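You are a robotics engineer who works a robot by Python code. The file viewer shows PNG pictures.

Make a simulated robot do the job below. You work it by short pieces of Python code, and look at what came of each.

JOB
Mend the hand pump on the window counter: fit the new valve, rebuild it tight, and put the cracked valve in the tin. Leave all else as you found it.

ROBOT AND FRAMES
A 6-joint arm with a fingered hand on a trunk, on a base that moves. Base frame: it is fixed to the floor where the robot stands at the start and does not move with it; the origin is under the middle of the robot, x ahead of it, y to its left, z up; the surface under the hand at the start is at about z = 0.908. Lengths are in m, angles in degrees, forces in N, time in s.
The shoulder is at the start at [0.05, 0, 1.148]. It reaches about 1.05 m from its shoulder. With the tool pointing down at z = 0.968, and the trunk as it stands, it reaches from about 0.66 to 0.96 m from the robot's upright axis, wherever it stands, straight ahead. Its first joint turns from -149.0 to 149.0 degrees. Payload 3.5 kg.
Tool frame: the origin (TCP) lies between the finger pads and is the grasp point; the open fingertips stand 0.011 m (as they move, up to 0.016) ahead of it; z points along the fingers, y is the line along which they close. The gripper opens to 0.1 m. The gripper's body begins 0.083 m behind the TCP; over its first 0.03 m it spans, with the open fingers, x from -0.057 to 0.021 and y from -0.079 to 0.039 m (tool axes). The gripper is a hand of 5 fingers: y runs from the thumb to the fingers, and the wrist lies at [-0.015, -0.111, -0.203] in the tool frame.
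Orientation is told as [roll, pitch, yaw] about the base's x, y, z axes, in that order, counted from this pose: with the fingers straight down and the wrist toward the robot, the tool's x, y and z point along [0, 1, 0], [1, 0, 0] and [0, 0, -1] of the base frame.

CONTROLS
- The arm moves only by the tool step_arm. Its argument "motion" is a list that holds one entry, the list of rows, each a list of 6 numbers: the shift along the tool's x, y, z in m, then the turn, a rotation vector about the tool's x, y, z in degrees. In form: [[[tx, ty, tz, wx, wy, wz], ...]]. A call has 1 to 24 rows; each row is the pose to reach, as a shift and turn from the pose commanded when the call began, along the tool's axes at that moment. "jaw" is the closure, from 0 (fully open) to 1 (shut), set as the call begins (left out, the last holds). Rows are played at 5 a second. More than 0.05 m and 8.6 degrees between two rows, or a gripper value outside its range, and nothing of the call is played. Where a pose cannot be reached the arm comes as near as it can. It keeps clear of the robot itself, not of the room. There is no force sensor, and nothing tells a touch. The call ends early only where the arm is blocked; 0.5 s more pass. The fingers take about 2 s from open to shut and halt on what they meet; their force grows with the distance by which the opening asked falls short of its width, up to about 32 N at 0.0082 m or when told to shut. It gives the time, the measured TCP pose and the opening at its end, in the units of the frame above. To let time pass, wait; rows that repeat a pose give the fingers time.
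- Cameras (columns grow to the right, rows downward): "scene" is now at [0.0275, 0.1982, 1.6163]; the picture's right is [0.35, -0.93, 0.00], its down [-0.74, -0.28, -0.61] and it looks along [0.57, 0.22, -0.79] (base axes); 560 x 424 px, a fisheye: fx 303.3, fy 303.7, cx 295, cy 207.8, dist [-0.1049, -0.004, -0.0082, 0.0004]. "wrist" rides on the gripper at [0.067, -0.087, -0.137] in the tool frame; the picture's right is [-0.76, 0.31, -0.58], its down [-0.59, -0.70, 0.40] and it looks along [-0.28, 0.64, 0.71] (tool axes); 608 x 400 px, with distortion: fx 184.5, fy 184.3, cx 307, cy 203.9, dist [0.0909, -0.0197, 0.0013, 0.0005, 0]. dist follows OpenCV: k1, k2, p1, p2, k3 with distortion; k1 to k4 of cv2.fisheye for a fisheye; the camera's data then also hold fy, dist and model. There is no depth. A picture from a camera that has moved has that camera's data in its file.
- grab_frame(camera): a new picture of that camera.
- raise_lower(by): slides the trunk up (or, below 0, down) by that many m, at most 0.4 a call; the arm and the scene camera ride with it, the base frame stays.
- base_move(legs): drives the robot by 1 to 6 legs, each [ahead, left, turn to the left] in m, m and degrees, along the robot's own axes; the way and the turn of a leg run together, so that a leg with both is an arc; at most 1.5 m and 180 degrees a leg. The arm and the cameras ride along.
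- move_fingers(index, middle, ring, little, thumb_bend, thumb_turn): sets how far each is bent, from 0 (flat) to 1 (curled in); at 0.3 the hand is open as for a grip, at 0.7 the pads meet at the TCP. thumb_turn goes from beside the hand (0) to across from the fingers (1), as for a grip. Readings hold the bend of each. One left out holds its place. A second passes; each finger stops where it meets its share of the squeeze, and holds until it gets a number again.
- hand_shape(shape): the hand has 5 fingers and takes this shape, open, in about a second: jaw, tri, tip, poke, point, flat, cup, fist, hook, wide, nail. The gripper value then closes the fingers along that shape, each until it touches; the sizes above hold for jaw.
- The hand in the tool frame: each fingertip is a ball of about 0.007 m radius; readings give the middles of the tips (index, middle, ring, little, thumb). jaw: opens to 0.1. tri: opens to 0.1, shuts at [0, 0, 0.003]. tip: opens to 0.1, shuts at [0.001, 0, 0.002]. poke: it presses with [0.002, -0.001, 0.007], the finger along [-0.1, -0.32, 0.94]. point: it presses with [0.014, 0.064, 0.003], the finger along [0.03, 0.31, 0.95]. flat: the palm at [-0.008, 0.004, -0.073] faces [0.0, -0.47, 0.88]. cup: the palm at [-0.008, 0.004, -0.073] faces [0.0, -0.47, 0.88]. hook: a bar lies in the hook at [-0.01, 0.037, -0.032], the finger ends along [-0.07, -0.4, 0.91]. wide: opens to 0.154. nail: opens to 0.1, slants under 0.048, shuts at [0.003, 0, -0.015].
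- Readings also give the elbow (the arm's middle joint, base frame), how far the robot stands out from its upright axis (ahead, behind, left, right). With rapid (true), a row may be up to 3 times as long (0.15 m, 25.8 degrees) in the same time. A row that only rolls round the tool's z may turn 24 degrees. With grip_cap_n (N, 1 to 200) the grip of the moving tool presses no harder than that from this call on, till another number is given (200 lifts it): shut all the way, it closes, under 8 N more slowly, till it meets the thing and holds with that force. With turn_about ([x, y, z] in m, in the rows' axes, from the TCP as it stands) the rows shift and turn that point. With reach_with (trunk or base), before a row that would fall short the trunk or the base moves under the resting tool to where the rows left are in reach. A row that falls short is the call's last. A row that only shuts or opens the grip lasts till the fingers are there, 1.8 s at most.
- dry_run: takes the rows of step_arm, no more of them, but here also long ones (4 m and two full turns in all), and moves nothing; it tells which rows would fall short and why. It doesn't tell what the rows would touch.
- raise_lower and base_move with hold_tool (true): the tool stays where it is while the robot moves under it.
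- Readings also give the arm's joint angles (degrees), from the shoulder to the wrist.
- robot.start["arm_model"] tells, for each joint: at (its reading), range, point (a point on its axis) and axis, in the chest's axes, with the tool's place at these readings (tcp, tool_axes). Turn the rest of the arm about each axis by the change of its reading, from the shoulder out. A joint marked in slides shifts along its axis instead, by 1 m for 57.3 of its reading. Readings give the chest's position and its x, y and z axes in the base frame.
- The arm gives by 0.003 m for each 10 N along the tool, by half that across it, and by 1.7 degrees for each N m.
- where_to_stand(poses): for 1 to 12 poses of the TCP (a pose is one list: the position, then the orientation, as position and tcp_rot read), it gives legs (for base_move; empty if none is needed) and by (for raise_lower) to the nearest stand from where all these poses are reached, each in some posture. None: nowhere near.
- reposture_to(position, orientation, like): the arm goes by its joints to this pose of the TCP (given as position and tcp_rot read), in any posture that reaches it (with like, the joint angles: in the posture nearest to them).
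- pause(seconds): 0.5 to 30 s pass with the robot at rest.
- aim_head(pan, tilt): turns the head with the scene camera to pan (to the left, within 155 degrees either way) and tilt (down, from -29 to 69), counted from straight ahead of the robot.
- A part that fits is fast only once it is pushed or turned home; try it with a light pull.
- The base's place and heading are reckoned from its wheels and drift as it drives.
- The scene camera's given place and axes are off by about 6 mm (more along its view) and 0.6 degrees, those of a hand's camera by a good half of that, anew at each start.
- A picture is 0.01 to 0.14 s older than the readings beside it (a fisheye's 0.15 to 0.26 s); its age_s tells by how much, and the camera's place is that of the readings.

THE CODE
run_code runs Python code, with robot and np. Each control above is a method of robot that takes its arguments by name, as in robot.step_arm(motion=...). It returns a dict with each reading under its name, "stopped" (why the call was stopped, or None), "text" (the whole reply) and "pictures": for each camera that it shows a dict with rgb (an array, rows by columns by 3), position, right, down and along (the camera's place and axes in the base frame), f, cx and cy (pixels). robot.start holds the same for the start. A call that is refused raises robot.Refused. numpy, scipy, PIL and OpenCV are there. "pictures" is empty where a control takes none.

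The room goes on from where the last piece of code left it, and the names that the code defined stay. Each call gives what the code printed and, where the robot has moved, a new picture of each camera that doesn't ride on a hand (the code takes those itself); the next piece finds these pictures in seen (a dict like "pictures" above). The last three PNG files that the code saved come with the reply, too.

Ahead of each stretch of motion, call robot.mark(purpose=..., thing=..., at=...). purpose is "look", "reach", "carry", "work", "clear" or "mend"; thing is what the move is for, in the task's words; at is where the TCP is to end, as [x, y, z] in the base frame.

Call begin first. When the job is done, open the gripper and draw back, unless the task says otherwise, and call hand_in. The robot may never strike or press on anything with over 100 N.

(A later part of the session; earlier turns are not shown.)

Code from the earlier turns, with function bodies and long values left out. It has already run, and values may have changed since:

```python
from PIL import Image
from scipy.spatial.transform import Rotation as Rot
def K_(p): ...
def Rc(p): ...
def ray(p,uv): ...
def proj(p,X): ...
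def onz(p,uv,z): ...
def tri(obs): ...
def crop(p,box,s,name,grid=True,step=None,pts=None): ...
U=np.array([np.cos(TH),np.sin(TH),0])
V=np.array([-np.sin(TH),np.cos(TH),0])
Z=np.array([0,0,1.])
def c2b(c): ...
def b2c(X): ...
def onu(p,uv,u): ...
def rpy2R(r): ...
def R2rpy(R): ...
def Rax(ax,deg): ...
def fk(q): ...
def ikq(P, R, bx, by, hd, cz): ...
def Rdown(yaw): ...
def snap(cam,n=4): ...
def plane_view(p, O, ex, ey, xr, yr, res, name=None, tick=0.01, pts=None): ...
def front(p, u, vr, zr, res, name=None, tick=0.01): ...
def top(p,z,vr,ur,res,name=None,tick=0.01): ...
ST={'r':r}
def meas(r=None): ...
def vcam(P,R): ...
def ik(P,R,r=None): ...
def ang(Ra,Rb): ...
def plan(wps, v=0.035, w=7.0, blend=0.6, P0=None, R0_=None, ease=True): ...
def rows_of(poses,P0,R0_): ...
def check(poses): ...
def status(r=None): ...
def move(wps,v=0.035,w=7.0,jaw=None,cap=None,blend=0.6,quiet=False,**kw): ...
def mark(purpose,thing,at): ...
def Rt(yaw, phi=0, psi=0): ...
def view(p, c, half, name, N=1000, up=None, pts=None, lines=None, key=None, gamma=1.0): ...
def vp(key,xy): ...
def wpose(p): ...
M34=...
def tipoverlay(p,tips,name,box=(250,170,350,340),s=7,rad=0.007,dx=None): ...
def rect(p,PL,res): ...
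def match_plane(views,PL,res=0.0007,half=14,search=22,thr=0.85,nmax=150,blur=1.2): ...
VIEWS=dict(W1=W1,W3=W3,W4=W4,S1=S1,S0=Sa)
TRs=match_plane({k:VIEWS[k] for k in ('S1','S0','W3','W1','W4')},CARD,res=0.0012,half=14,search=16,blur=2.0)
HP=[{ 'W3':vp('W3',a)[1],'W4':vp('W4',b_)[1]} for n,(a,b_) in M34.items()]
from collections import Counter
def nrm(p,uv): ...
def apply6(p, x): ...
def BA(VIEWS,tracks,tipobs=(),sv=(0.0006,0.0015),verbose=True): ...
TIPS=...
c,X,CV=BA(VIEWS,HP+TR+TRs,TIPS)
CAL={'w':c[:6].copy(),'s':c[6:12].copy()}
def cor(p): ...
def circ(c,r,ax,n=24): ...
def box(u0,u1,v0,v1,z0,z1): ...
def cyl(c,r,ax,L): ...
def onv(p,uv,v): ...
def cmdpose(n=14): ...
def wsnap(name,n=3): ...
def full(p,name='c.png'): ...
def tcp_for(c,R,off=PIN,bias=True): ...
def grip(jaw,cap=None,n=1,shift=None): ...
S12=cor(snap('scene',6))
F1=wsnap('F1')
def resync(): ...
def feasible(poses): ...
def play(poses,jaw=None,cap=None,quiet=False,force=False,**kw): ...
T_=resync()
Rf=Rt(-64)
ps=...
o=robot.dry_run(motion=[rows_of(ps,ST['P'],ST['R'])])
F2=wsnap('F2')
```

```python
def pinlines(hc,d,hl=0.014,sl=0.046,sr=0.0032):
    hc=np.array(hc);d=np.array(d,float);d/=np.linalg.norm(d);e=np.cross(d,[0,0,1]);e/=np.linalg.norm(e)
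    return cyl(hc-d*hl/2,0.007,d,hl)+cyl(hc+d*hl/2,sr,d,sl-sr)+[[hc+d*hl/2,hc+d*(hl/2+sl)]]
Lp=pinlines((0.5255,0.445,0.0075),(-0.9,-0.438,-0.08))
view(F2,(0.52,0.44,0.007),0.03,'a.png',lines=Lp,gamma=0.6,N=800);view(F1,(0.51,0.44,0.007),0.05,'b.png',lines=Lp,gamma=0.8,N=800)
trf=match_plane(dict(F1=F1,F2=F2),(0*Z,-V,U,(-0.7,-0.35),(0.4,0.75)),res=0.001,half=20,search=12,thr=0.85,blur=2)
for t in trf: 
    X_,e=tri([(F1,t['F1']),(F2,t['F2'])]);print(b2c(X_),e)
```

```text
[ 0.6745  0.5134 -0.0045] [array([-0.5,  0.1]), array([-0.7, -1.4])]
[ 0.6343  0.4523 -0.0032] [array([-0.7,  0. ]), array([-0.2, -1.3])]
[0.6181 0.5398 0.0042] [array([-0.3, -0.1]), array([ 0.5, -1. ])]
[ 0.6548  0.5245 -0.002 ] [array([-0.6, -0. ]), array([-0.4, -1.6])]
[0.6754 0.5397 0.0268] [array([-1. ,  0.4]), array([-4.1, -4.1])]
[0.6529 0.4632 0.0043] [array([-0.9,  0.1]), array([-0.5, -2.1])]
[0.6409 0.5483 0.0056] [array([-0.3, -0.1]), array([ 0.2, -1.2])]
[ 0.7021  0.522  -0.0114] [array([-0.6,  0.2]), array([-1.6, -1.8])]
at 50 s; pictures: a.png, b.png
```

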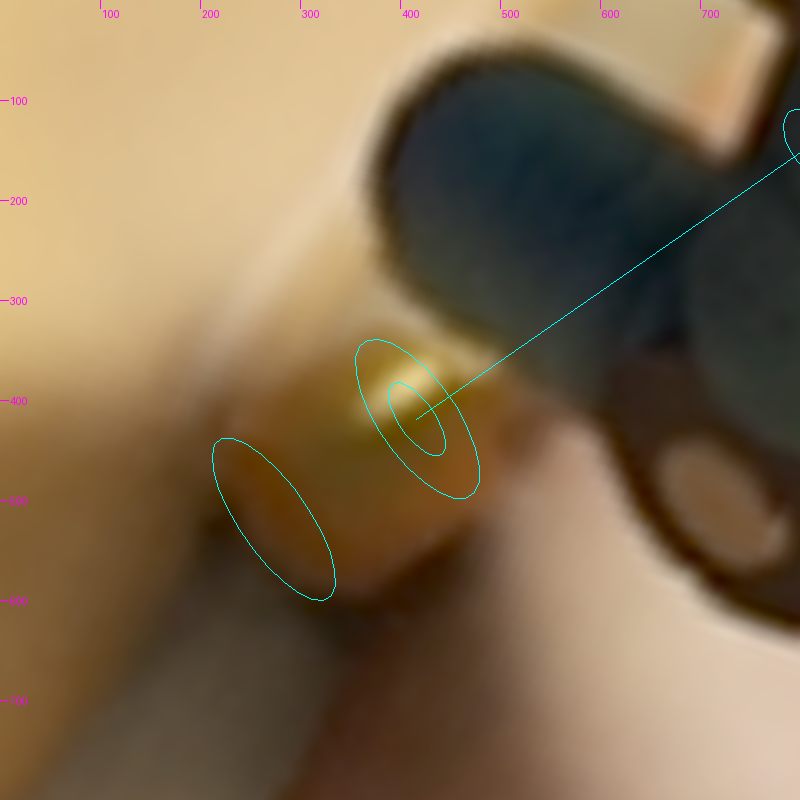

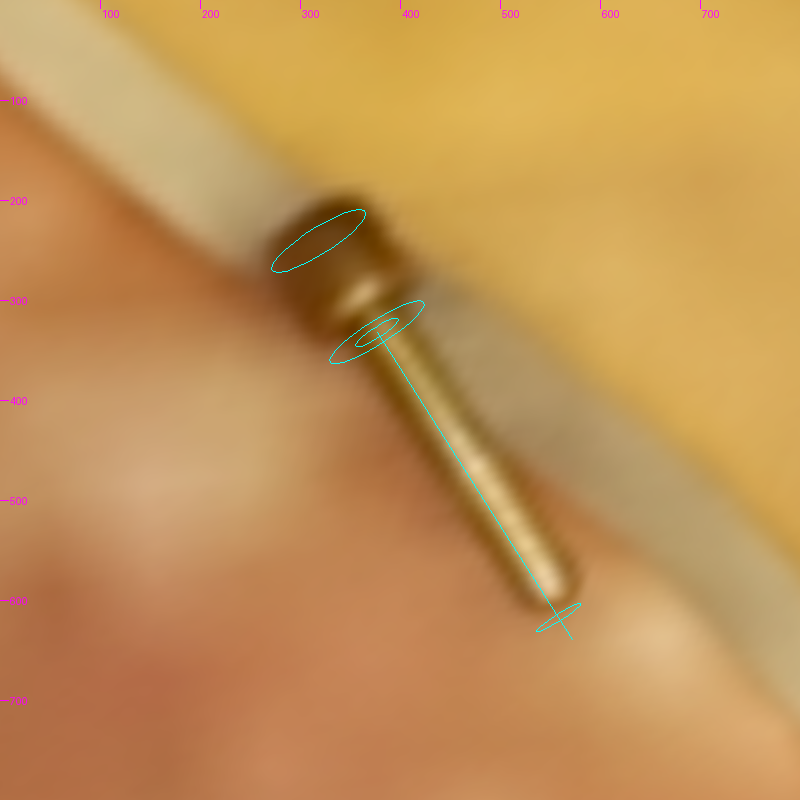

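```python
NAIL=np.array([0.0025,0,-0.0142])
gf=c2b((0.5232,0.4473,0.0068))-Rf@NAIL;print(b2c(gf))
mark('mend','fallen rod pin',gf)
move([(gf+Z*0.015,Rf),(gf,Rf,0.007)],v=0.02);print(ST['r']['fingertips'])
F3=wsnap('F3');view(F3,(0.52,0.44,0.007),0.04,'a.png',gamma=0.5,N=800)
grip(1.0,5)
F4=wsnap('F4');view(F4,(0.52,0.44,0.007),0.04,'b.png',gamma=0.5,N=800)
```

```text
[ 0.521   0.4462 -0.0074]
t 51.3 tcp(c) [ 0.521   0.444  -0.0066] err mm [ 0.1 -2.2  0.8] rot err [-0.  -0.1  0. ] gap 0.0264 stop None q [-25.8, 60.9, 0.0, 14.1, -41.1, -66.6, 108.0] chestz 0.5488
[[0.0031, 0.021, -0.015], [-0.0094, -0.0121, -0.0327], [-0.0233, -0.0166, -0.0409], [-0.0321, -0.0156, -0.0491], [0.0019, -0.0213, -0.0144]]
F3 cam-cmd mm [ 2.7 -2.5  0.8] deg [-0.09 -0.25  0.22]
t 52.6 tcp(c) [ 0.522   0.4452 -0.0066] err mm [ 1.1 -1.   0.8] rot err [ 0.  -0.1 -0. ] gap 0.0123 stop None q [-25.8, 60.9, 0.0, 14.1, -41.0, -66.5, 107.9] chestz 0.5487
tips [[0.0035, 0.0138, -0.0158], [-0.0092, -0.0131, -0.0365], [-0.0235, -0.0167, -0.0433], [-0.0314, -0.0165, -0.0519], [0.003, -0.0137, -0.0163]] bend [0.75, 0.93, 0.95, 0.98, 0.47, 1.0]
F4 cam-cmd mm [ 3.2 -3.   1.6] deg [-0.15 -0.17  0.17]
at 53 s; pictures: scene, a.png, b.png
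```

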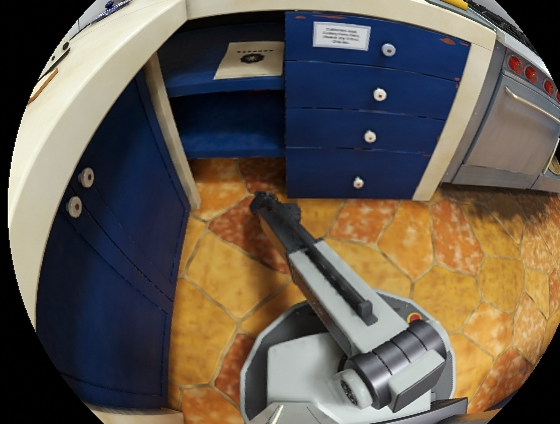

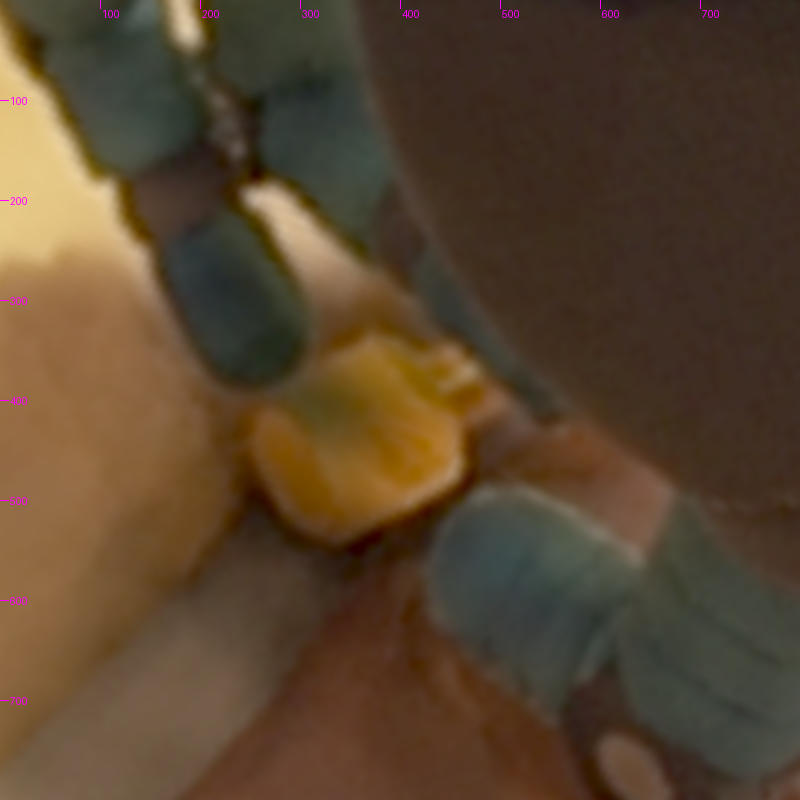

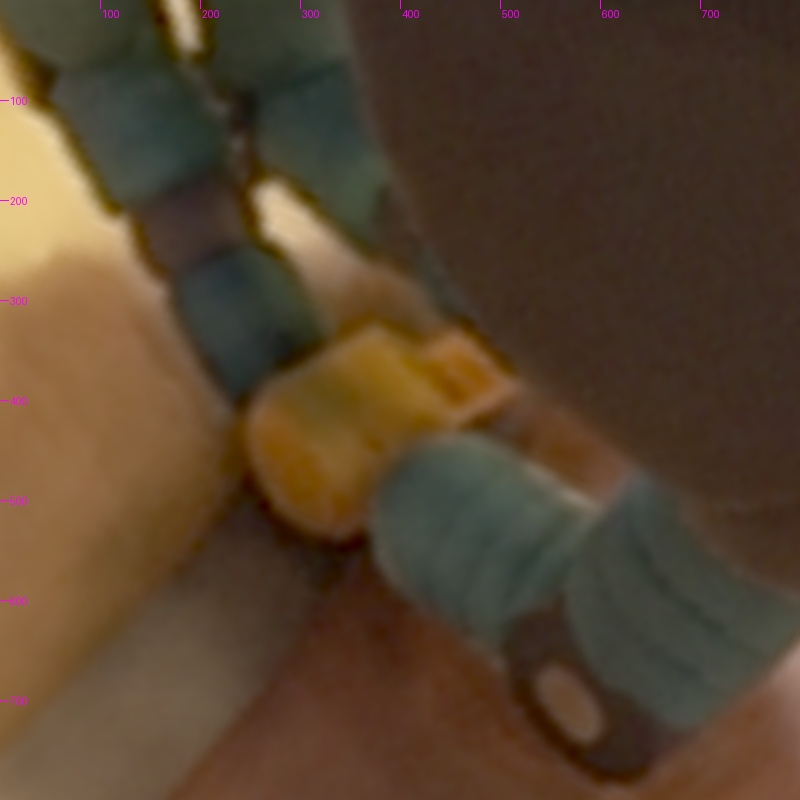

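```python
move([(gf+Z*0.03,None)],v=0.008);print(ST['r']['fingertips'])
F5=wsnap('F5');view(F5,b2c(gf+Z*0.045),0.04,'a.png',gamma=0.5,N=800);crop(F5,(250,170,390,330),6,'b.png')
```

```text
t 54.0 tcp(c) [0.5222 0.4466 0.0219] err mm [ 1.3  0.4 -0.7] rot err [ 0.1 -0.   0.1] gap 0.0106 stop None q [-25.9, 63.0, 0.0, 13.3, -40.3, -68.2, 106.4] chestz 0.5487
[[0.0035, 0.0138, -0.0158], [-0.0088, -0.0141, -0.0464], [-0.0233, -0.0187, -0.0535], [-0.032, -0.0171, -0.0613], [0.003, -0.0139, -0.0148]]
F5 cam-cmd mm [ 1.  -0.3  0.5] deg [-0.05 -0.06  0.1 ]
at 54 s; pictures: scene, a.png, b.png
```

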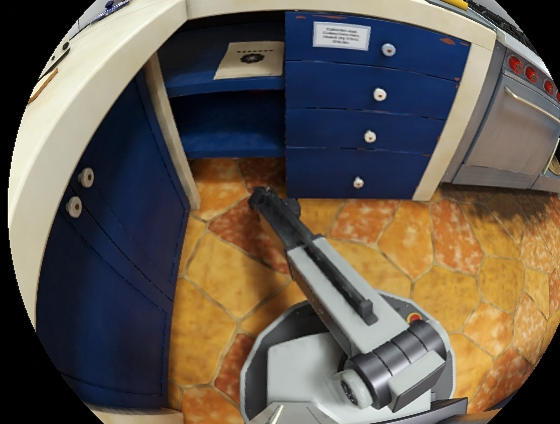

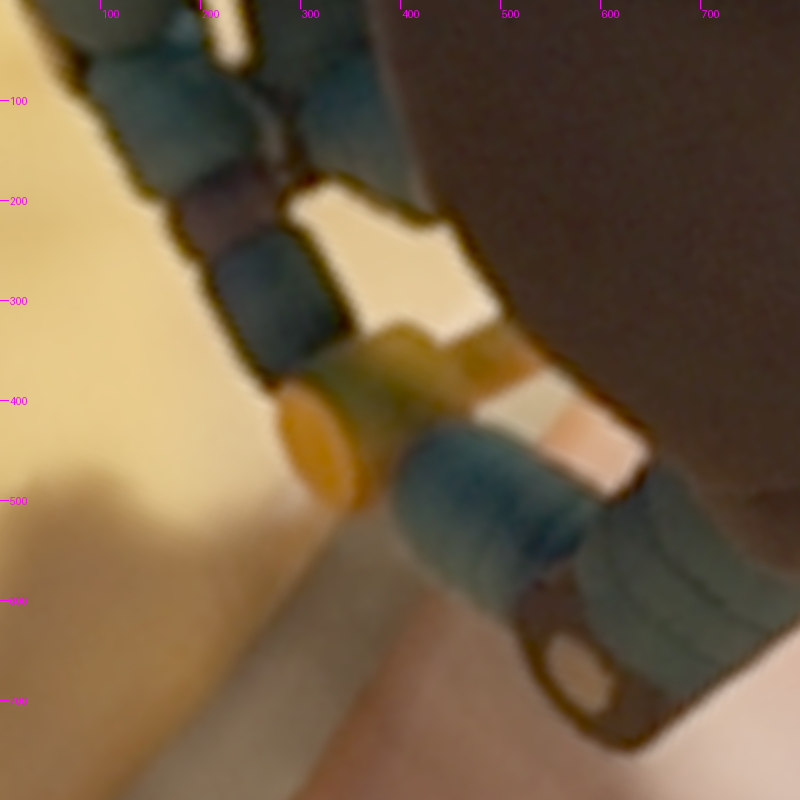

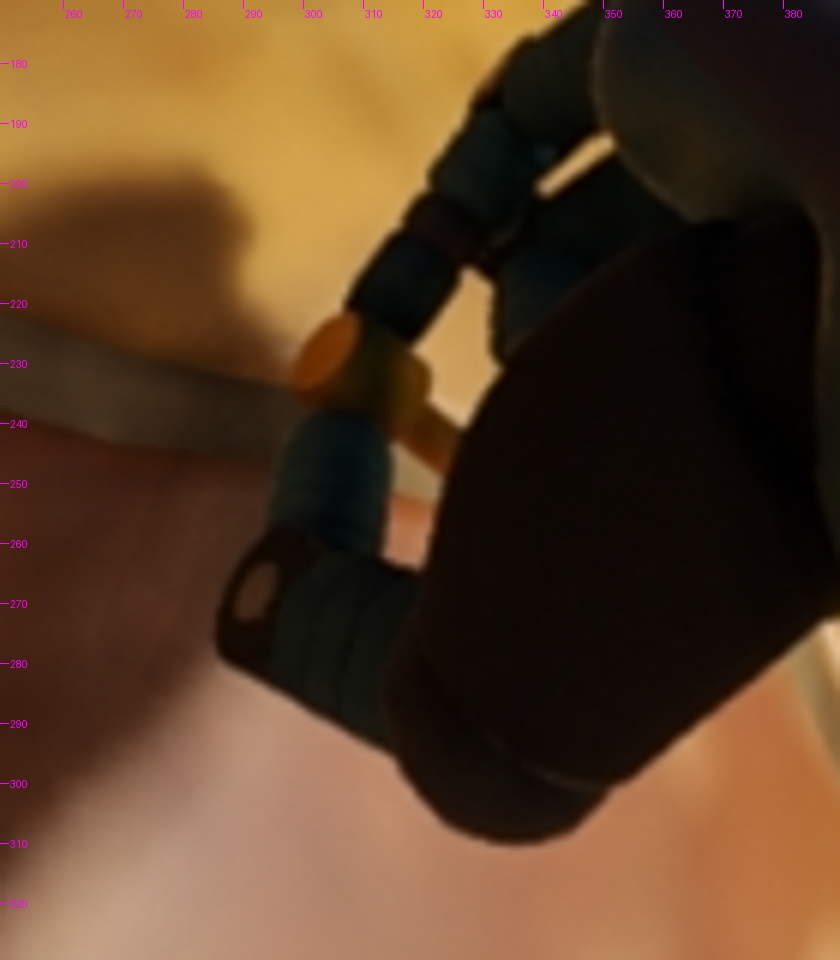

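```python
mark('mend','fallen rod pin, back up to the counter',c2b((0.73,0.13,0.93)))
ps=plan([(c2b((0.51,0.43,0.10)),Rt(-50)),(c2b((0.50,0.30,0.22)),Rt(15)),(c2b((0.47,0.12,0.34)),Rt(90))],v=0.035,w=7.2);print(check(ps))
play(ps);print(ST['r']['fingertips'])
F6=wsnap('F6');crop(F6,(250,170,390,330),5,'b.png')
```

```text
rows 23; pan -25..23 lift 64..89 slide 2.5..12.3 r4 -41..37 pitch -104..-36 r6 -110..104
t 59.1 tcp(c) [0.4705 0.1201 0.3411] err mm [0.5 0.1 1.1] rot err [ 0.1 -0.  -0.1] gap 0.0106 stop None q [22.8, 89.5, 0.0, 10.0, 34.7, -103.5, -109.4] chestz 0.5487
[[0.0035, 0.0138, -0.0158], [-0.0088, -0.0141, -0.0464], [-0.0233, -0.0187, -0.0535], [-0.032, -0.0171, -0.0613], [0.003, -0.0139, -0.0148]]
F6 cam-cmd mm [1.5 1.4 1.9] deg [0.12 0.05 0.11]
at 59 s; pictures: scene, b.png
```

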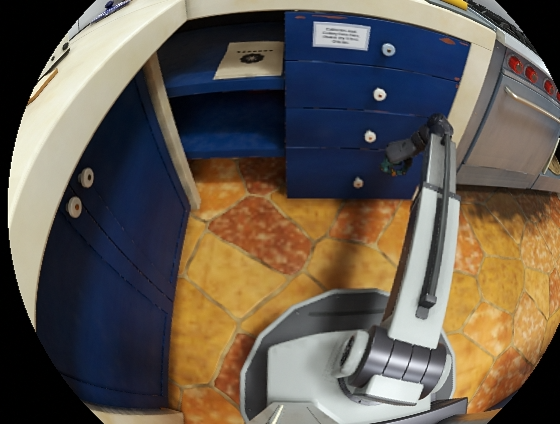

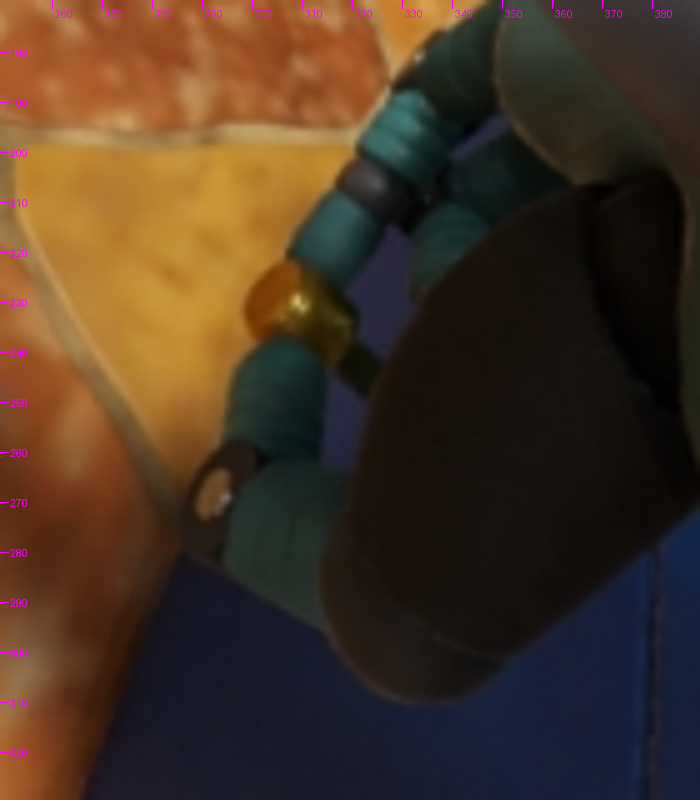

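```python
def toolcam(p):
    q=apply6(vcam(np.zeros(3),np.eye(3)),CAL['w']);q['rgb']=p['rgb'];return q
def tview(p,c,half,name,**k):  # c and lines in the tool frame
    if 'lines' in k: k['lines']=[[b2c(x) for x in L] for L in k['lines']]
    if 'pts' in k: k['pts']=[b2c(x) for x in k['pts']]
    return view(toolcam(p),b2c(c),half,name,up=np.array([0,0,-1.]),**k)
def pdir(pitch,yaw=0,s=-1): return np.array([s*np.cos(np.radians(pitch))*np.cos(np.radians(yaw)),np.sin(np.radians(yaw))*np.cos(np.radians(pitch)),np.sin(np.radians(pitch))])
a=tview(F5,(0,0,-0.015),0.025,None,key='t5',N=700,gamma=0.5,lines=pinlines((0.0025,0,-0.0155),pdir(5)))
b_=tview(F6,(0,0,-0.015),0.025,None,key='t6',N=700,gamma=0.5,lines=pinlines((0.0025,0,-0.0155),pdir(20)))
def side(ims,name):
    W=sum(i.width for i in ims);o=Image.new('RGB',(W,max(i.height for i in ims)));x=0
    for i in ims:o.paste(i,(x,0));x+=i.width
    o.save(name)
side([a,b_],'a.png')
```

```text
at 59 s; pictures: a.png
```

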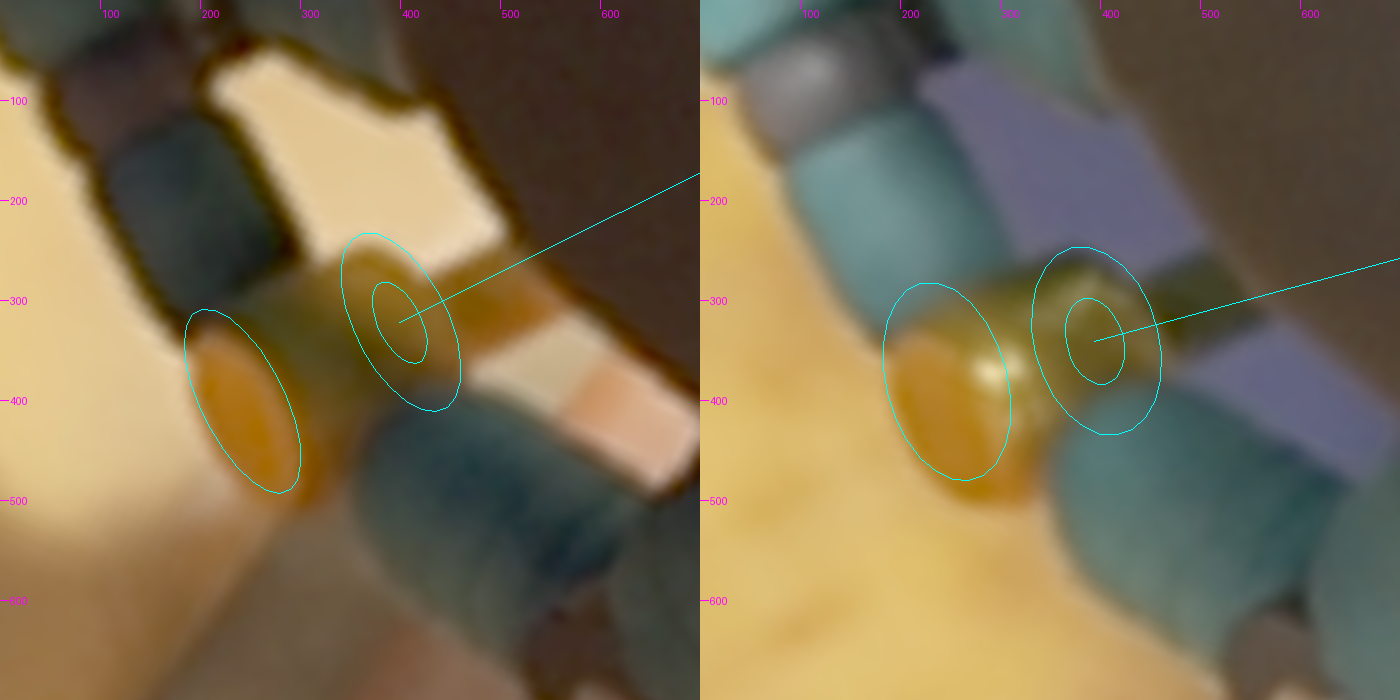

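```python
r=robot.raise_lower(by=0.4);print(r['stopped'])
r=robot.raise_lower(by=0.26);print(r['stopped'],b2c(np.array(r['position'])))
assert r['position'][2]>0.99
r=robot.base_move(legs=[[0.255,0.02,0.3]]);print(r['stopped'])
r=robot.aim_head(pan=-6,tilt=42);ST['r']=r;print(r['text'])
T_=resync()
VIEWS0=VIEWS;VIEWS={}
G1=wsnap('G1');full(G1,'a.png');S13=snap('scene',6)
side([tview(F6,(0,0,-0.015),0.025,None,N=600,gamma=0.5),tview(G1,(0,0,-0.015),0.025,None,N=600,gamma=0.8)],'b.png')
top(cor(S13),0.908,(-0.25,1.05),(0.5,1.15),0.001,'c.png',0.05)
```

```text
None
None [0.4679 0.1197 0.9997]
None
clock: 71.5
position: [0.6497, 0.3479, 1.0018]
tcp_rot: [0.1, -0.1, 107.2]
finger_gap: 0.0106
shape: nail
bend: [0.75, 1.0, 1.0, 1.0, 0.47, 1.0]
fingertips: [[0.0035, 0.0138, -0.0158], [-0.0088, -0.0141, -0.0464], [-0.0233, -0.0187, -0.0535], [-0.032, -0.0171, -0.0613], [0.0036, -0.0134, -0.0151]]
joint angles: [22.8, 89.8, 0.0, 10.0, 34.7, -103.8, -109.1]
elbow: [0.6023, 0.2537, 1.2054]
trunk travel left (down, up): [-0.701, 0.009]
robot x, y, heading: [-0.0004, 0.3026, 16.6]
stands out: [0.701, 0.319, 0.31, 0.313]
chest position: [-0.0009, 0.3019, 1.2052]
chest axes: [[0.9585, 0.2852, 0.0005], [-0.2852, 0.9585, -0.0002], [-0.0006, 0.0, 1.0]]
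head pan, tilt: [-5.9, 42.0]
resync [0.7246 0.1369 1.0009] [  0.1826  -0.0664 107.167 ] 0.00061
G1 cam-cmd mm [0.8 0.9 0.9] deg [ 0.05 -0.12  0.2 ]
at 72 s; pictures: scene, a.png, b.png, c.png
```

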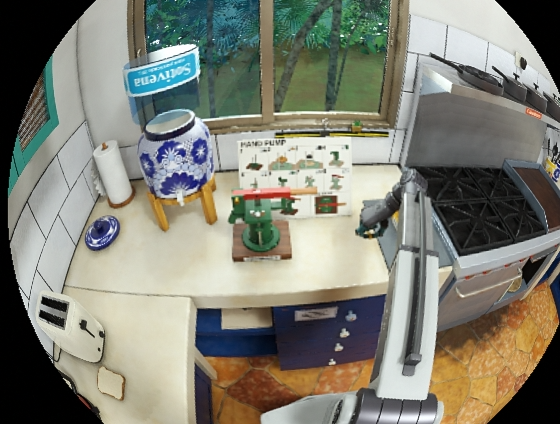

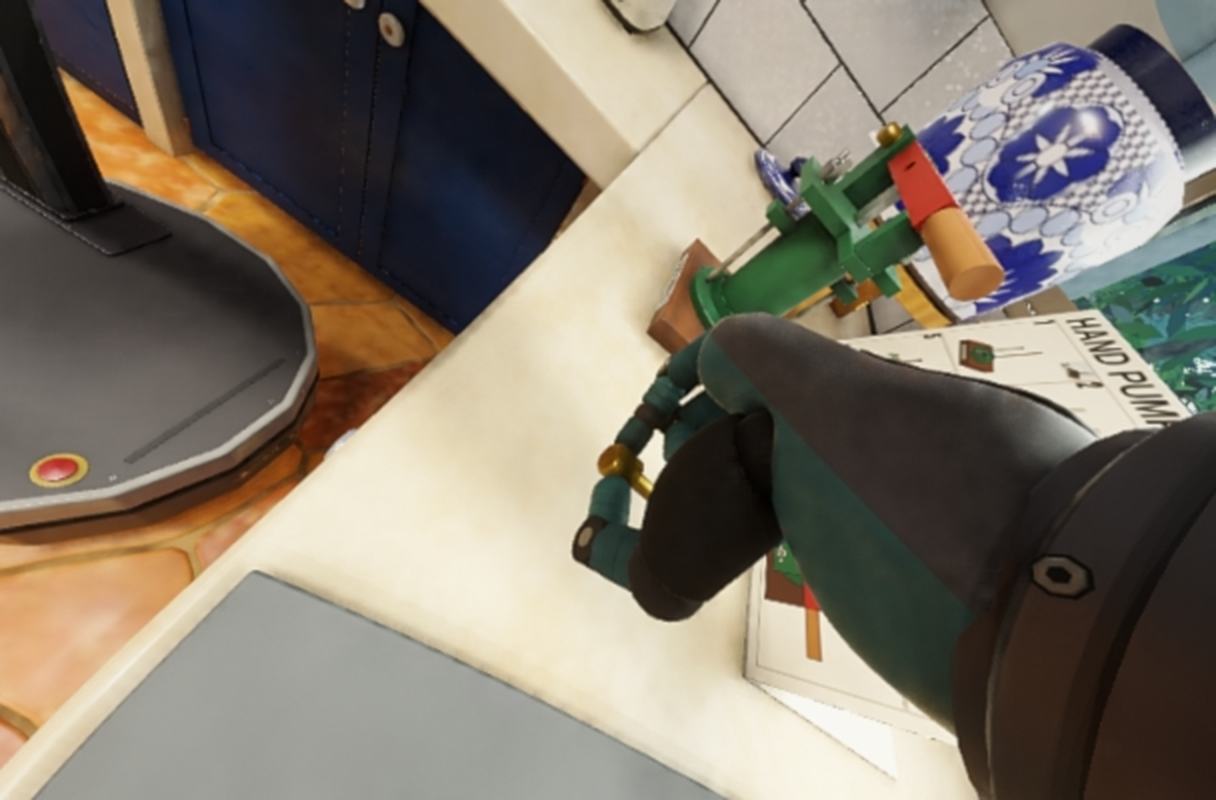

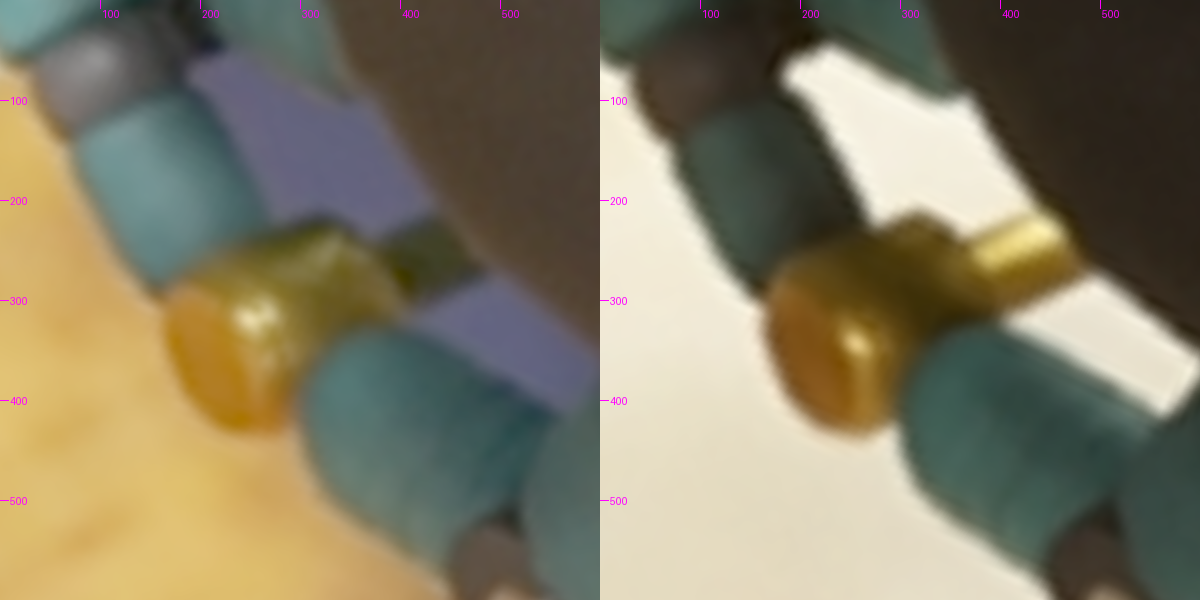

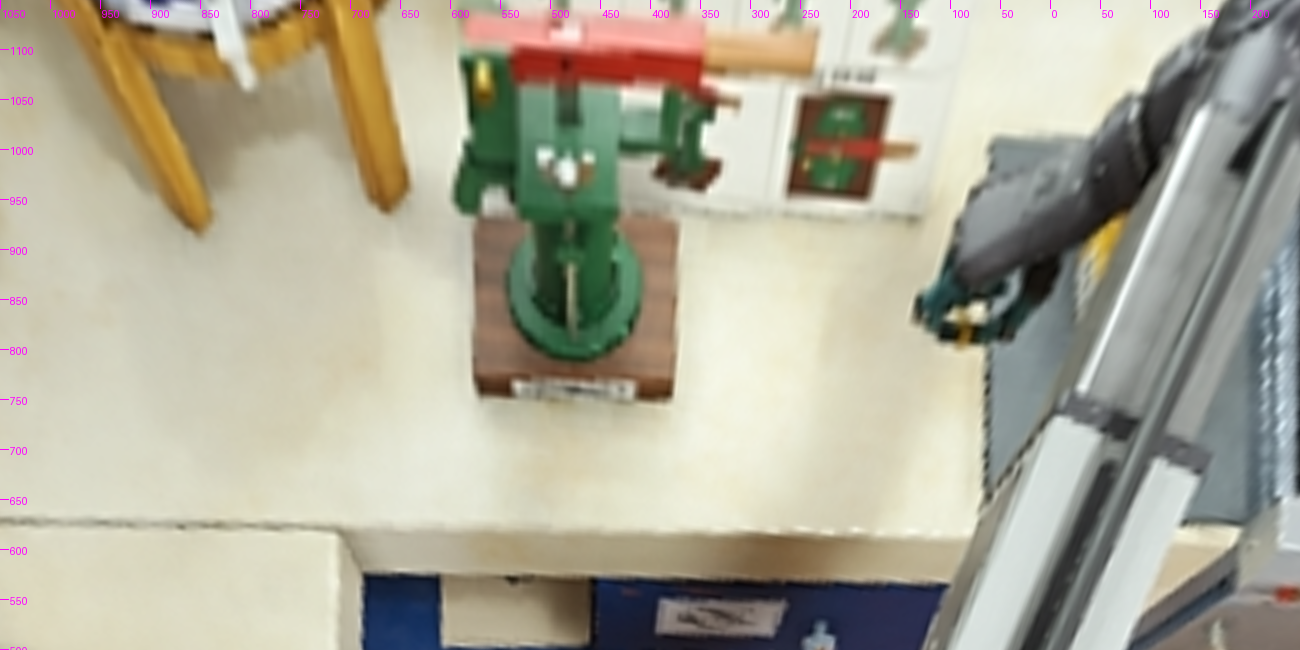

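```python
for n,a,b_ in [('FRbot',(428,747),(612,690)),('FRtop',(425,712),(620,648)),('BRtop',(931,393),(674,235))]:
    X_,e=tri([vp('W3',a),vp('W8b',b_)]);print(n,b2c(X_),e)
side([view(CV['W1'],(0.935,0.135,0.908),0.06,None,key='q1',N=600),view(G1,(0.935,0.135,0.908),0.06,None,key='q2',N=600)],'a.png')
side([view(CV['W3'],(0.755,0.378,0.915),0.04,None,key='q3',N=600),view(G1,(0.755,0.378,0.915),0.04,None,key='q4',N=600)],'b.png')
view(G1,(0.83,0.48,1.05),0.14,'c.png',key='G1')
```

```text
FRbot [0.7503 0.3797 0.9052] [array([ 0.2, -0.2]), array([-0.8,  0.2])]
FRtop [0.7508 0.3799 0.9319] [array([ 0.1, -0.2]), array([-0.6,  0.2])]
BRtop [0.9061 0.3771 0.9329] [array([ 0. , -0.1]), array([-0.1,  0.1])]
at 72 s; pictures: a.png, b.png, c.png
```

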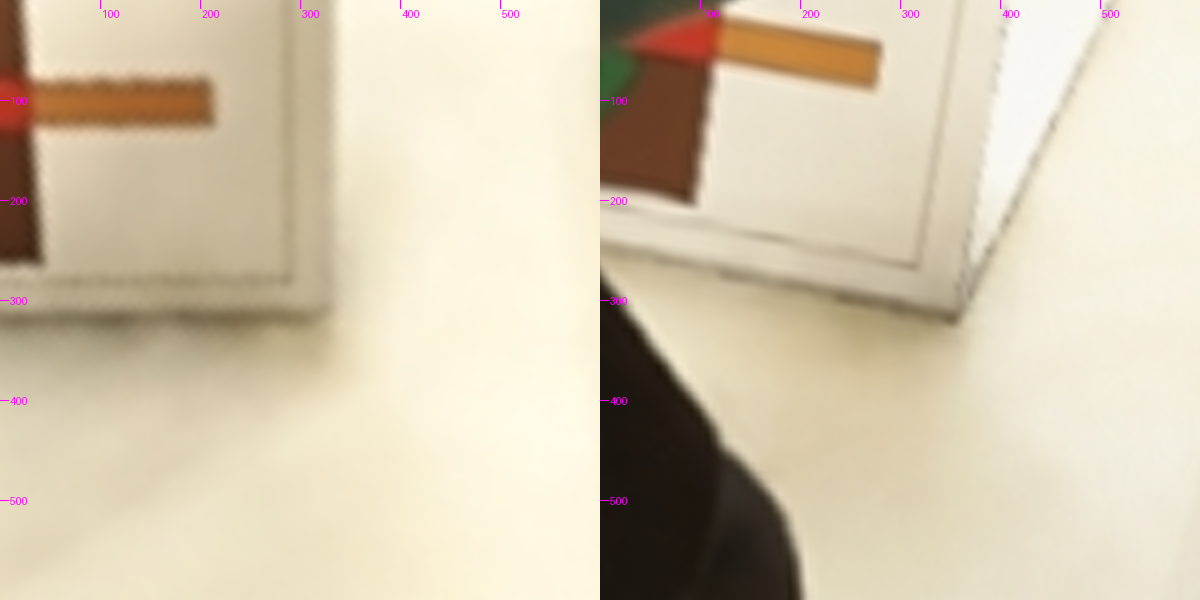

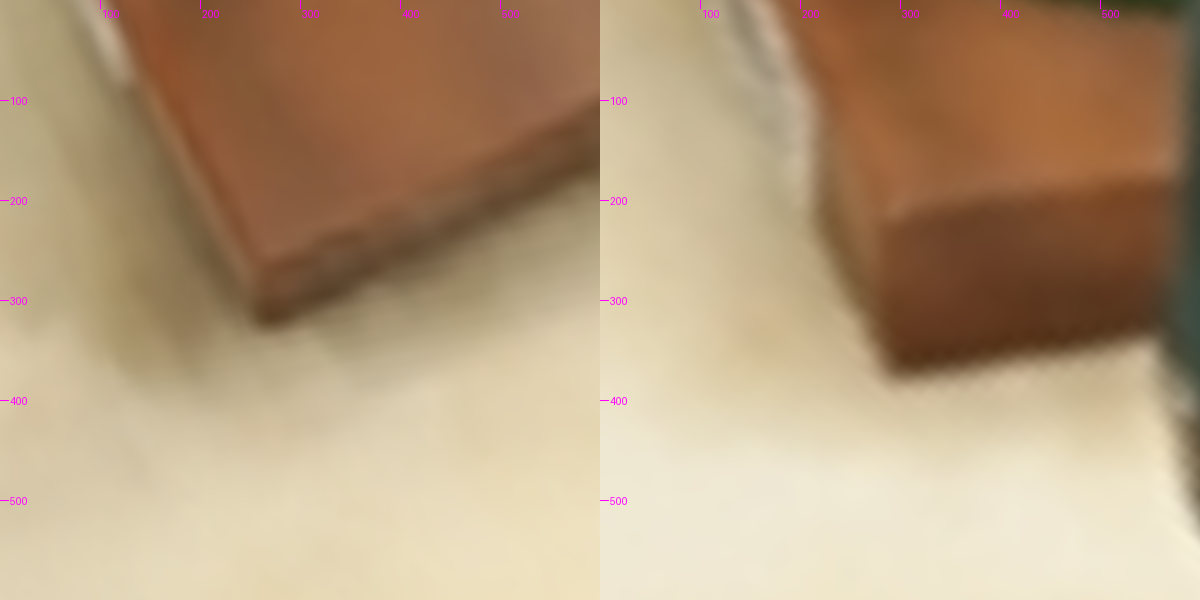

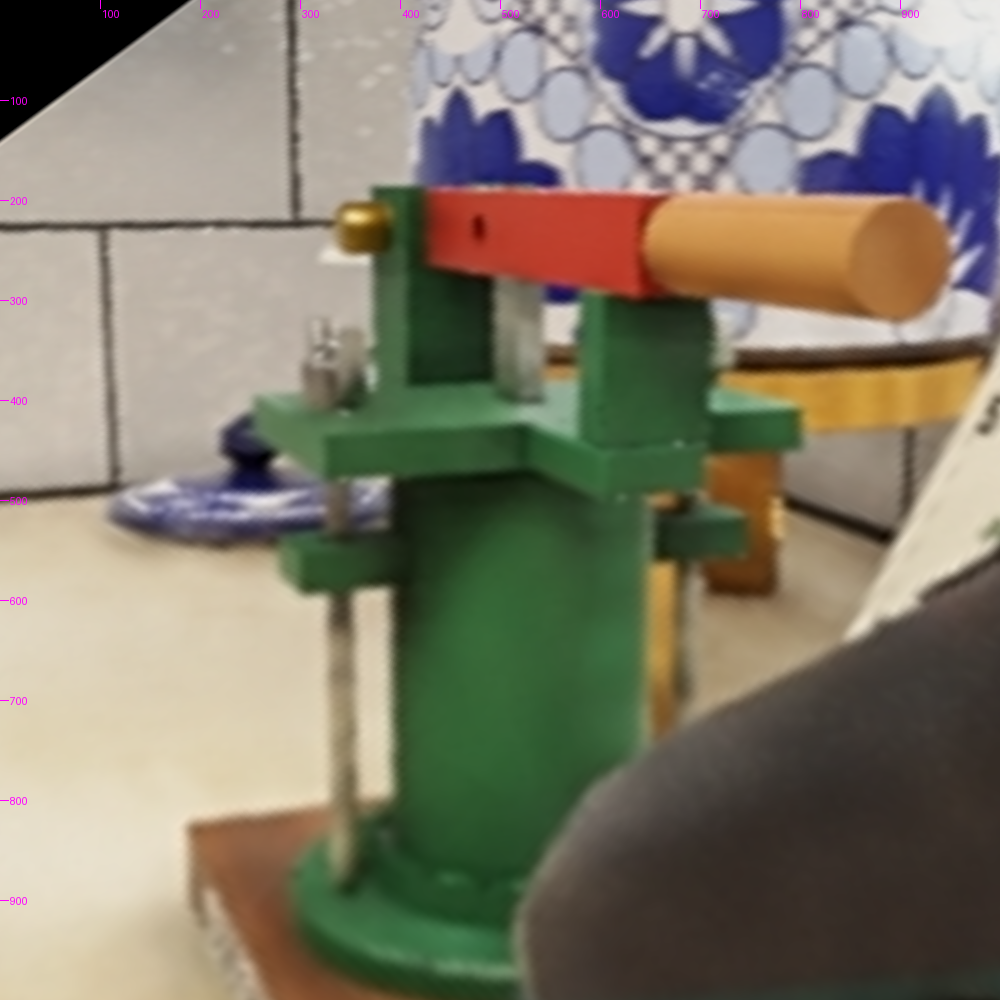

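```python
for a,b_ in [(vp('q1',(330,318)),vp('q2',(358,322))),(vp('q3',(268,328)),vp('q4',(290,382)))]:
    X_,e=tri([a,b_]);print(b2c(X_),e)
print(b2c(onu(*vp('q4',(290,382)),0.752)),b2c(onv(*vp('q4',(290,382)),0.379)),b2c(onv(*vp('q4',(287,220)),0.379)))
```

```text
[0.9366 0.1263 0.9015] [array([ 1.8, -0. ]), array([-1.1, -2.6])]
[0.7528 0.3803 0.9004] [array([ 1. , -0.1]), array([-0.5, -0.5])]
[0.752  0.3724 0.906 ] [0.7539 0.379  0.9012] [0.7535 0.379  0.9272]
at 72 s; pictures: none, as the robot has not moved
```

```python
R90=Rt(90)
lay1=c2b((0.725,0.115,0.9001))
mark('mend','lay the rod pin on the counter',lay1)
move([(lay1+Z*0.015,R90)],v=0.025)
G2=wsnap('G2');full(G2,'a.png')
def BA2(VW,tracks,tipobs=(),old=(),sv=(0.0009,0.0015),verbose=True,c0=None):
    ks=list(VW);ki={k:i for i,k in enumerate(ks)};isW=np.array([VW[k]['model']!='fisheye' for k in ks]);isO=np.array([k in old for k in ks])
    tracks=[t for t in ({k:v for k,v in t.items() if k in VW} for t in tracks)];keep=[i for i,t in enumerate(tracks) if len(t)>1];tracks=[tracks[i] for i in keep]
    X=np.array([tri([(cor(VW[k]),uv) for k,uv in t.items()])[0] for t in tracks])
    ob=np.array([(ki[k],j,*(ray(VW[k],uv)@Rc(VW[k]))) for j,t in enumerate(tracks) for k,uv in t.items()])
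    vi=ob[:,0].astype(int);pj=ob[:,1].astype(int);D=ob[:,2:]
    e1=np.cross(D,[0,1,0]);e1/=np.linalg.norm(e1,axis=1)[:,None];e2=np.cross(D,e1)
    Rv=np.array([Rc(VW[k]) for k in ks]);Pv=np.array([VW[k]['position'] for k in ks]);F=np.array([VW[k]['f'] for k in ks])/0.35
    nv=len(ks);sig=np.r_[[.0035]*3,[.006]*3,[.006,.006,.01],[.0105]*3,np.concatenate([[0.01]*6 if k=='S0' else [sv[0]]*3+[sv[1]]*3 for k in ks]),.02,.02,.02]
    nc=15+6*nv;C0=c2b((0.83,0.477,0))
    def cams(c):
        off=np.where(isW[:,None],c[:6],c[6:12])+c[12:-3].reshape(nv,6)
        R=Rv@Rot.from_rotvec(off[:,3:]).as_matrix();P=Pv+np.einsum('nij,nj->ni',Rv,off[:,:3])
        E=Rot.from_rotvec([0,0,c[-1]]).as_matrix();R[isO]=E@R[isO];P[isO]=(P[isO]-C0)@E.T+C0+c[-3]*U+c[-2]*V
        return P,R
    def res(c,X):
        P,R=cams(c);q=np.einsum('nji,nj->ni',R[vi],X[pj]-P[vi]);q/=np.linalg.norm(q,axis=1)[:,None]
        return np.c_[(q*e1).sum(1),(q*e2).sum(1)]*F[vi][:,None]
    def prior(c):
        return np.concatenate([c/sig]+[(proj(apply6(vcam(np.zeros(3),np.eye(3)),c[:6]),np.array(t))-np.array(uv))/s for t,uv,s in tipobs])
    c=np.zeros(nc);c[:6]=CAL['w'];c[6:12]=CAL['s'];npt=len(X);eps=1e-6;ar=np.arange(len(ob))
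    Jp=np.stack([(prior(c+np.eye(nc)[i]*eps)-prior(c))/eps for i in range(nc)],-1)
    for it in range(14):
        r=res(c,X);rn=np.linalg.norm(r,axis=1);s=10 if it<3 else 1.5;w=1/np.sqrt(1+(rn/s)**2)
        Jc=np.zeros((len(r),2,nc))
        for i in range(6):
            d=np.zeros(nc);d[12+i:-3:6]=eps;J=(res(c+d,X)-r)/eps
            Jc[ar,:,12+6*vi+i]=J;Jc[isW[vi],:,i]=J[isW[vi]];Jc[~isW[vi],:,6+i]=J[~isW[vi]]
        for i in (-3,-2,-1):
            d=np.zeros(nc);d[i]=eps;Jc[:,:,i]=(res(c+d,X)-r)/eps
        Jx=np.stack([(res(c,X+np.eye(3)[i]*eps)-r)/eps for i in range(3)],-1)
        Jc*=w[:,None,None];Jx*=w[:,None,None];rw=r*w[:,None]
        Jf=Jc.reshape(-1,nc);H=Jf.T@Jf+Jp.T@Jp;g=Jf.T@rw.ravel()+Jp.T@prior(c)
        Hx=np.zeros((npt,3,3));np.add.at(Hx,pj,np.einsum('nai,naj->nij',Jx,Jx));Hx+=np.eye(3)*100
        B=np.zeros((npt,nc,3));np.add.at(B,pj,np.einsum('nai,naj->nij',Jc,Jx));gx=np.zeros((npt,3));np.add.at(gx,pj,np.einsum('nai,na->ni',Jx,rw))
        Hi=np.linalg.inv(Hx);BH=B@Hi;Sg=H-np.einsum('nij,nkj->ik',BH,B,optimize=True);dc=-np.linalg.solve(Sg,g-np.einsum('nij,nj->i',BH,gx))
        c+=dc;X+=-np.einsum('nij,nj->ni',Hi,gx+np.einsum('nij,i->nj',B,dc))
    rn=np.linalg.norm(res(c,X),axis=1)*.35;sd=np.sqrt(np.diag(np.linalg.inv(Sg)));sc=np.r_[[1000]*3,[57.3]*3]
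    print('wrist',np.round(c[:6]*sc,2),'+-',np.round(sd[:6]*sc,2));print('scene',np.round(c[6:12]*sc,2),'+-',np.round(sd[6:12]*sc,2));print('epoch',c[-3:]*[1000,1000,57.3],sd[-3:]*[1000,1000,57.3])
    P,R=cams(c);CV={}
    for k in ks:
        i=ki[k];q=dict(VW[k]);q.update(position=P[i],right=R[i][:,0],down=R[i][:,1],along=R[i][:,2]);CV[k]=q
        if verbose: print(k,np.round(c[12+6*i:18+6*i]*sc,2),'n',(vi==i).sum(),'med px',np.round(np.median(rn[vi==i]),2) if (vi==i).any() else None)
    return c,dict(zip(keep,X)),CV
ALL={k:VIEWS0[k] for k in ('W1','W3','W4','W5','W8','S1','S0')};OLD=set(ALL);ALL.update(G1=VIEWS['G1'],G2=VIEWS['G2'],S13=S13)
CARD=(c2b([0.937,0,0.906]),-V,np.cos(np.radians(30))*Z+np.sin(np.radians(30))*U,(-0.56,-0.11),(-0.01,0.32))
TR2=match_plane({k:cor(ALL[k]) for k in ('W3','W4','W1','W5','W8','G1','G2')},CARD)
TR3=match_plane({k:cor(ALL[k]) for k in ('S13','S1','W1','W3','G1')},CARD,res=0.0012,half=14,search=16,blur=2.0)
print(Counter(tuple(sorted(t)) for t in TR2))
HP2=[{'W1':vp('q1',(330,318))[1],'G1':vp('q2',(358,322))[1]},{'W3':vp('q3',(268,328))[1],'G1':vp('q4',(290,382))[1],'W8':vp('W8b',(612,690))[1]},{'W3':vp('q3',(262,258))[1],'G1':vp('q4',(287,220))[1],'W8':vp('W8b',(620,648))[1]}]
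HP[0]['G1']=vp('G1',(254,398))[1];HP[1]['G1']=vp('G1',(329,436))[1];HP[3]['G1']=vp('G1',(388,186))[1];HP[6]['G1']=vp('G1',(188,826))[1];HP[10]['G1']=vp('G1',(527,423))[1];HP[9]['G1']=vp('G1',(610,497))[1]
c,XX,CV=BA2(ALL,HP2+HP+TR2+TR3+TRs,TIPS,OLD)
for i in range(3):print(b2c(XX[i]))
for i,n in enumerate(M34): print(n,b2c(XX[3+i]))
```

```text
t 73.7 tcp(c) [0.7253 0.1127 0.916 ] err mm [ 0.3 -2.3  0.9] rot err [ 0.1  0.1 -0.2] gap 0.0105 stop None q [24.5, 82.6, 0.0, 11.0, 33.4, -98.8, -114.7] chestz 1.2052
G2 cam-cmd mm [ 0.7 -1.   2.4] deg [ 0.11  0.11 -0.02]
Counter({('G1', 'W3', 'W4', 'W5', 'W8'): 27, ('W1', 'W3'): 20, ('G2', 'W3'): 16, ('G1', 'G2', 'W3', 'W4', 'W5', 'W8'): 12, ('W4', 'W5'): 8, ('G2', 'W3', 'W4'): 7, ('W1', 'W4', 'W5', 'W8'): 7, ('W1', 'W3', 'W4', 'W5', 'W8'): 6, ('G1', 'W1'): 5, ('G1', 'W1', 'W3'): 4, ('G2', 'W3', 'W4', 'W5', 'W8'): 4, ('W4', 'W8'): 4, ('G1', 'W4', 'W5', 'W8'): 4, ('W1', 'W5', 'W8'): 4, ('G1', 'G2'): 4, ('G1', 'W3'): 3, ('G1', 'G2', 'W3'): 3, ('W1', 'W3', 'W8'): 3, ('G2', 'W3', 'W8'): 3, ('G2', 'W3', 'W4', 'W5'): 3, ('W4', 'W5', 'W8'): 3, ('G1', 'G2', 'W4', 'W5'): 3, ('W5', 'W8'): 3, ('G1', 'G2', 'W3', 'W8'): 2, ('W1', 'W3', 'W5', 'W8'): 2, ('G2', 'W1', 'W3'): 2, ('G2', 'W4', 'W5'): 2, ('G2', 'W1'): 2, ('G2', 'W5'): 2, ('G2', 'W8'): 2, ('G1', 'G2', 'W4'): 2, ('G1', 'G2', 'W3', 'W4', 'W8'): 1, ('G1', 'G2', 'W1', 'W3', 'W4', 'W8'): 1, ('G1', 'W3', 'W5', 'W8'): 1, ('G1', 'W1', 'W3', 'W5', 'W8'): 1, ('W3', 'W5'): 1, ('G1', 'W4'): 1, ('G2', 'W1', 'W8'): 1, ('W1', 'W8'): 1, ('G1', 'G2', 'W3', 'W5'): 1, ('W3', 'W5', 'W8'): 1, ('G2', 'W5', 'W8'): 1, ('W3', 'W8'): 1, ('G1', 'W3', 'W4', 'W5'): 1, ('G1', 'W3', 'W4'): 1, ('G1', 'G2', 'W3', 'W4'): 1})
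wrist [ 2.59 -0.4   2.83 -0.17 -0.34  0.08] +- [0.79 0.68 1.34 0.11 0.1  0.13]
scene [ 3.86 -0.64 -7.57 -0.02  0.2  -0.57] +- [3.65 3.53 2.8  0.19 0.2  0.14]
epoch [-0.3812 -2.9036 -0.0078] [1.1532 1.2392 0.1138]
W1 [ 0.3  -0.31 -0.92  0.07 -0.03 -0.03] n 202 med px 0.05
W3 [ 0.59  0.58  0.24 -0.09 -0.01  0.03] n 252 med px 0.09
W4 [-0.1  -0.26  0.26  0.04  0.03  0.  ] n 155 med px 0.08
W5 [ 0.59 -0.33 -0.49 -0.    0.04 -0.02] n 97 med px 0.07
W8 [-0.76  0.41  0.54 -0.03 -0.07  0.01] n 97 med px 0.08
S1 [-0.2  -0.08 -0.34  0.03 -0.02 -0.  ] n 241 med px 0.11
S0 [-1.48  3.08 -0.5   0.25  0.27  0.09] n 128 med px 0.09
G1 [-0.17 -0.11  0.29  0.01  0.02  0.01] n 119 med px 0.16
G2 [-0.16  0.02  0.28 -0.01 -0.   -0.01] n 75 med px 0.11
S13 [ 0.3   0.04  0.28 -0.03  0.02 -0.01] n 113 med px 0.12
[0.9351 0.1265 0.9025]
[0.7517 0.378  0.9022]
[0.752  0.3784 0.9284]
capFL [0.7674 0.5161 1.0771]
capFR [0.7662 0.4371 1.0763]
studtop [0.7794 0.4766 1.0909]
cheekFR [0.8117 0.514  1.1374]
cheekBR [0.8512 0.5158 1.1355]
pivhead [0.801  0.5385 1.1215]
boardFL [0.754  0.5737 0.9286]
boardBR [0.9061 0.3761 0.9305]
studfoot [0.7788 0.4767 0.9394]
rest [0.8186 0.39   1.0666]
armroot [0.8177 0.4346 1.0776]
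wingL [0.7798 0.4931 1.1009]
wingR [0.7807 0.4608 1.099 ]
rodfoot [0.8267 0.4668 1.079 ]
lugFL [0.7665 0.4875 1.0429]
at 74 s; pictures: scene, a.png
```

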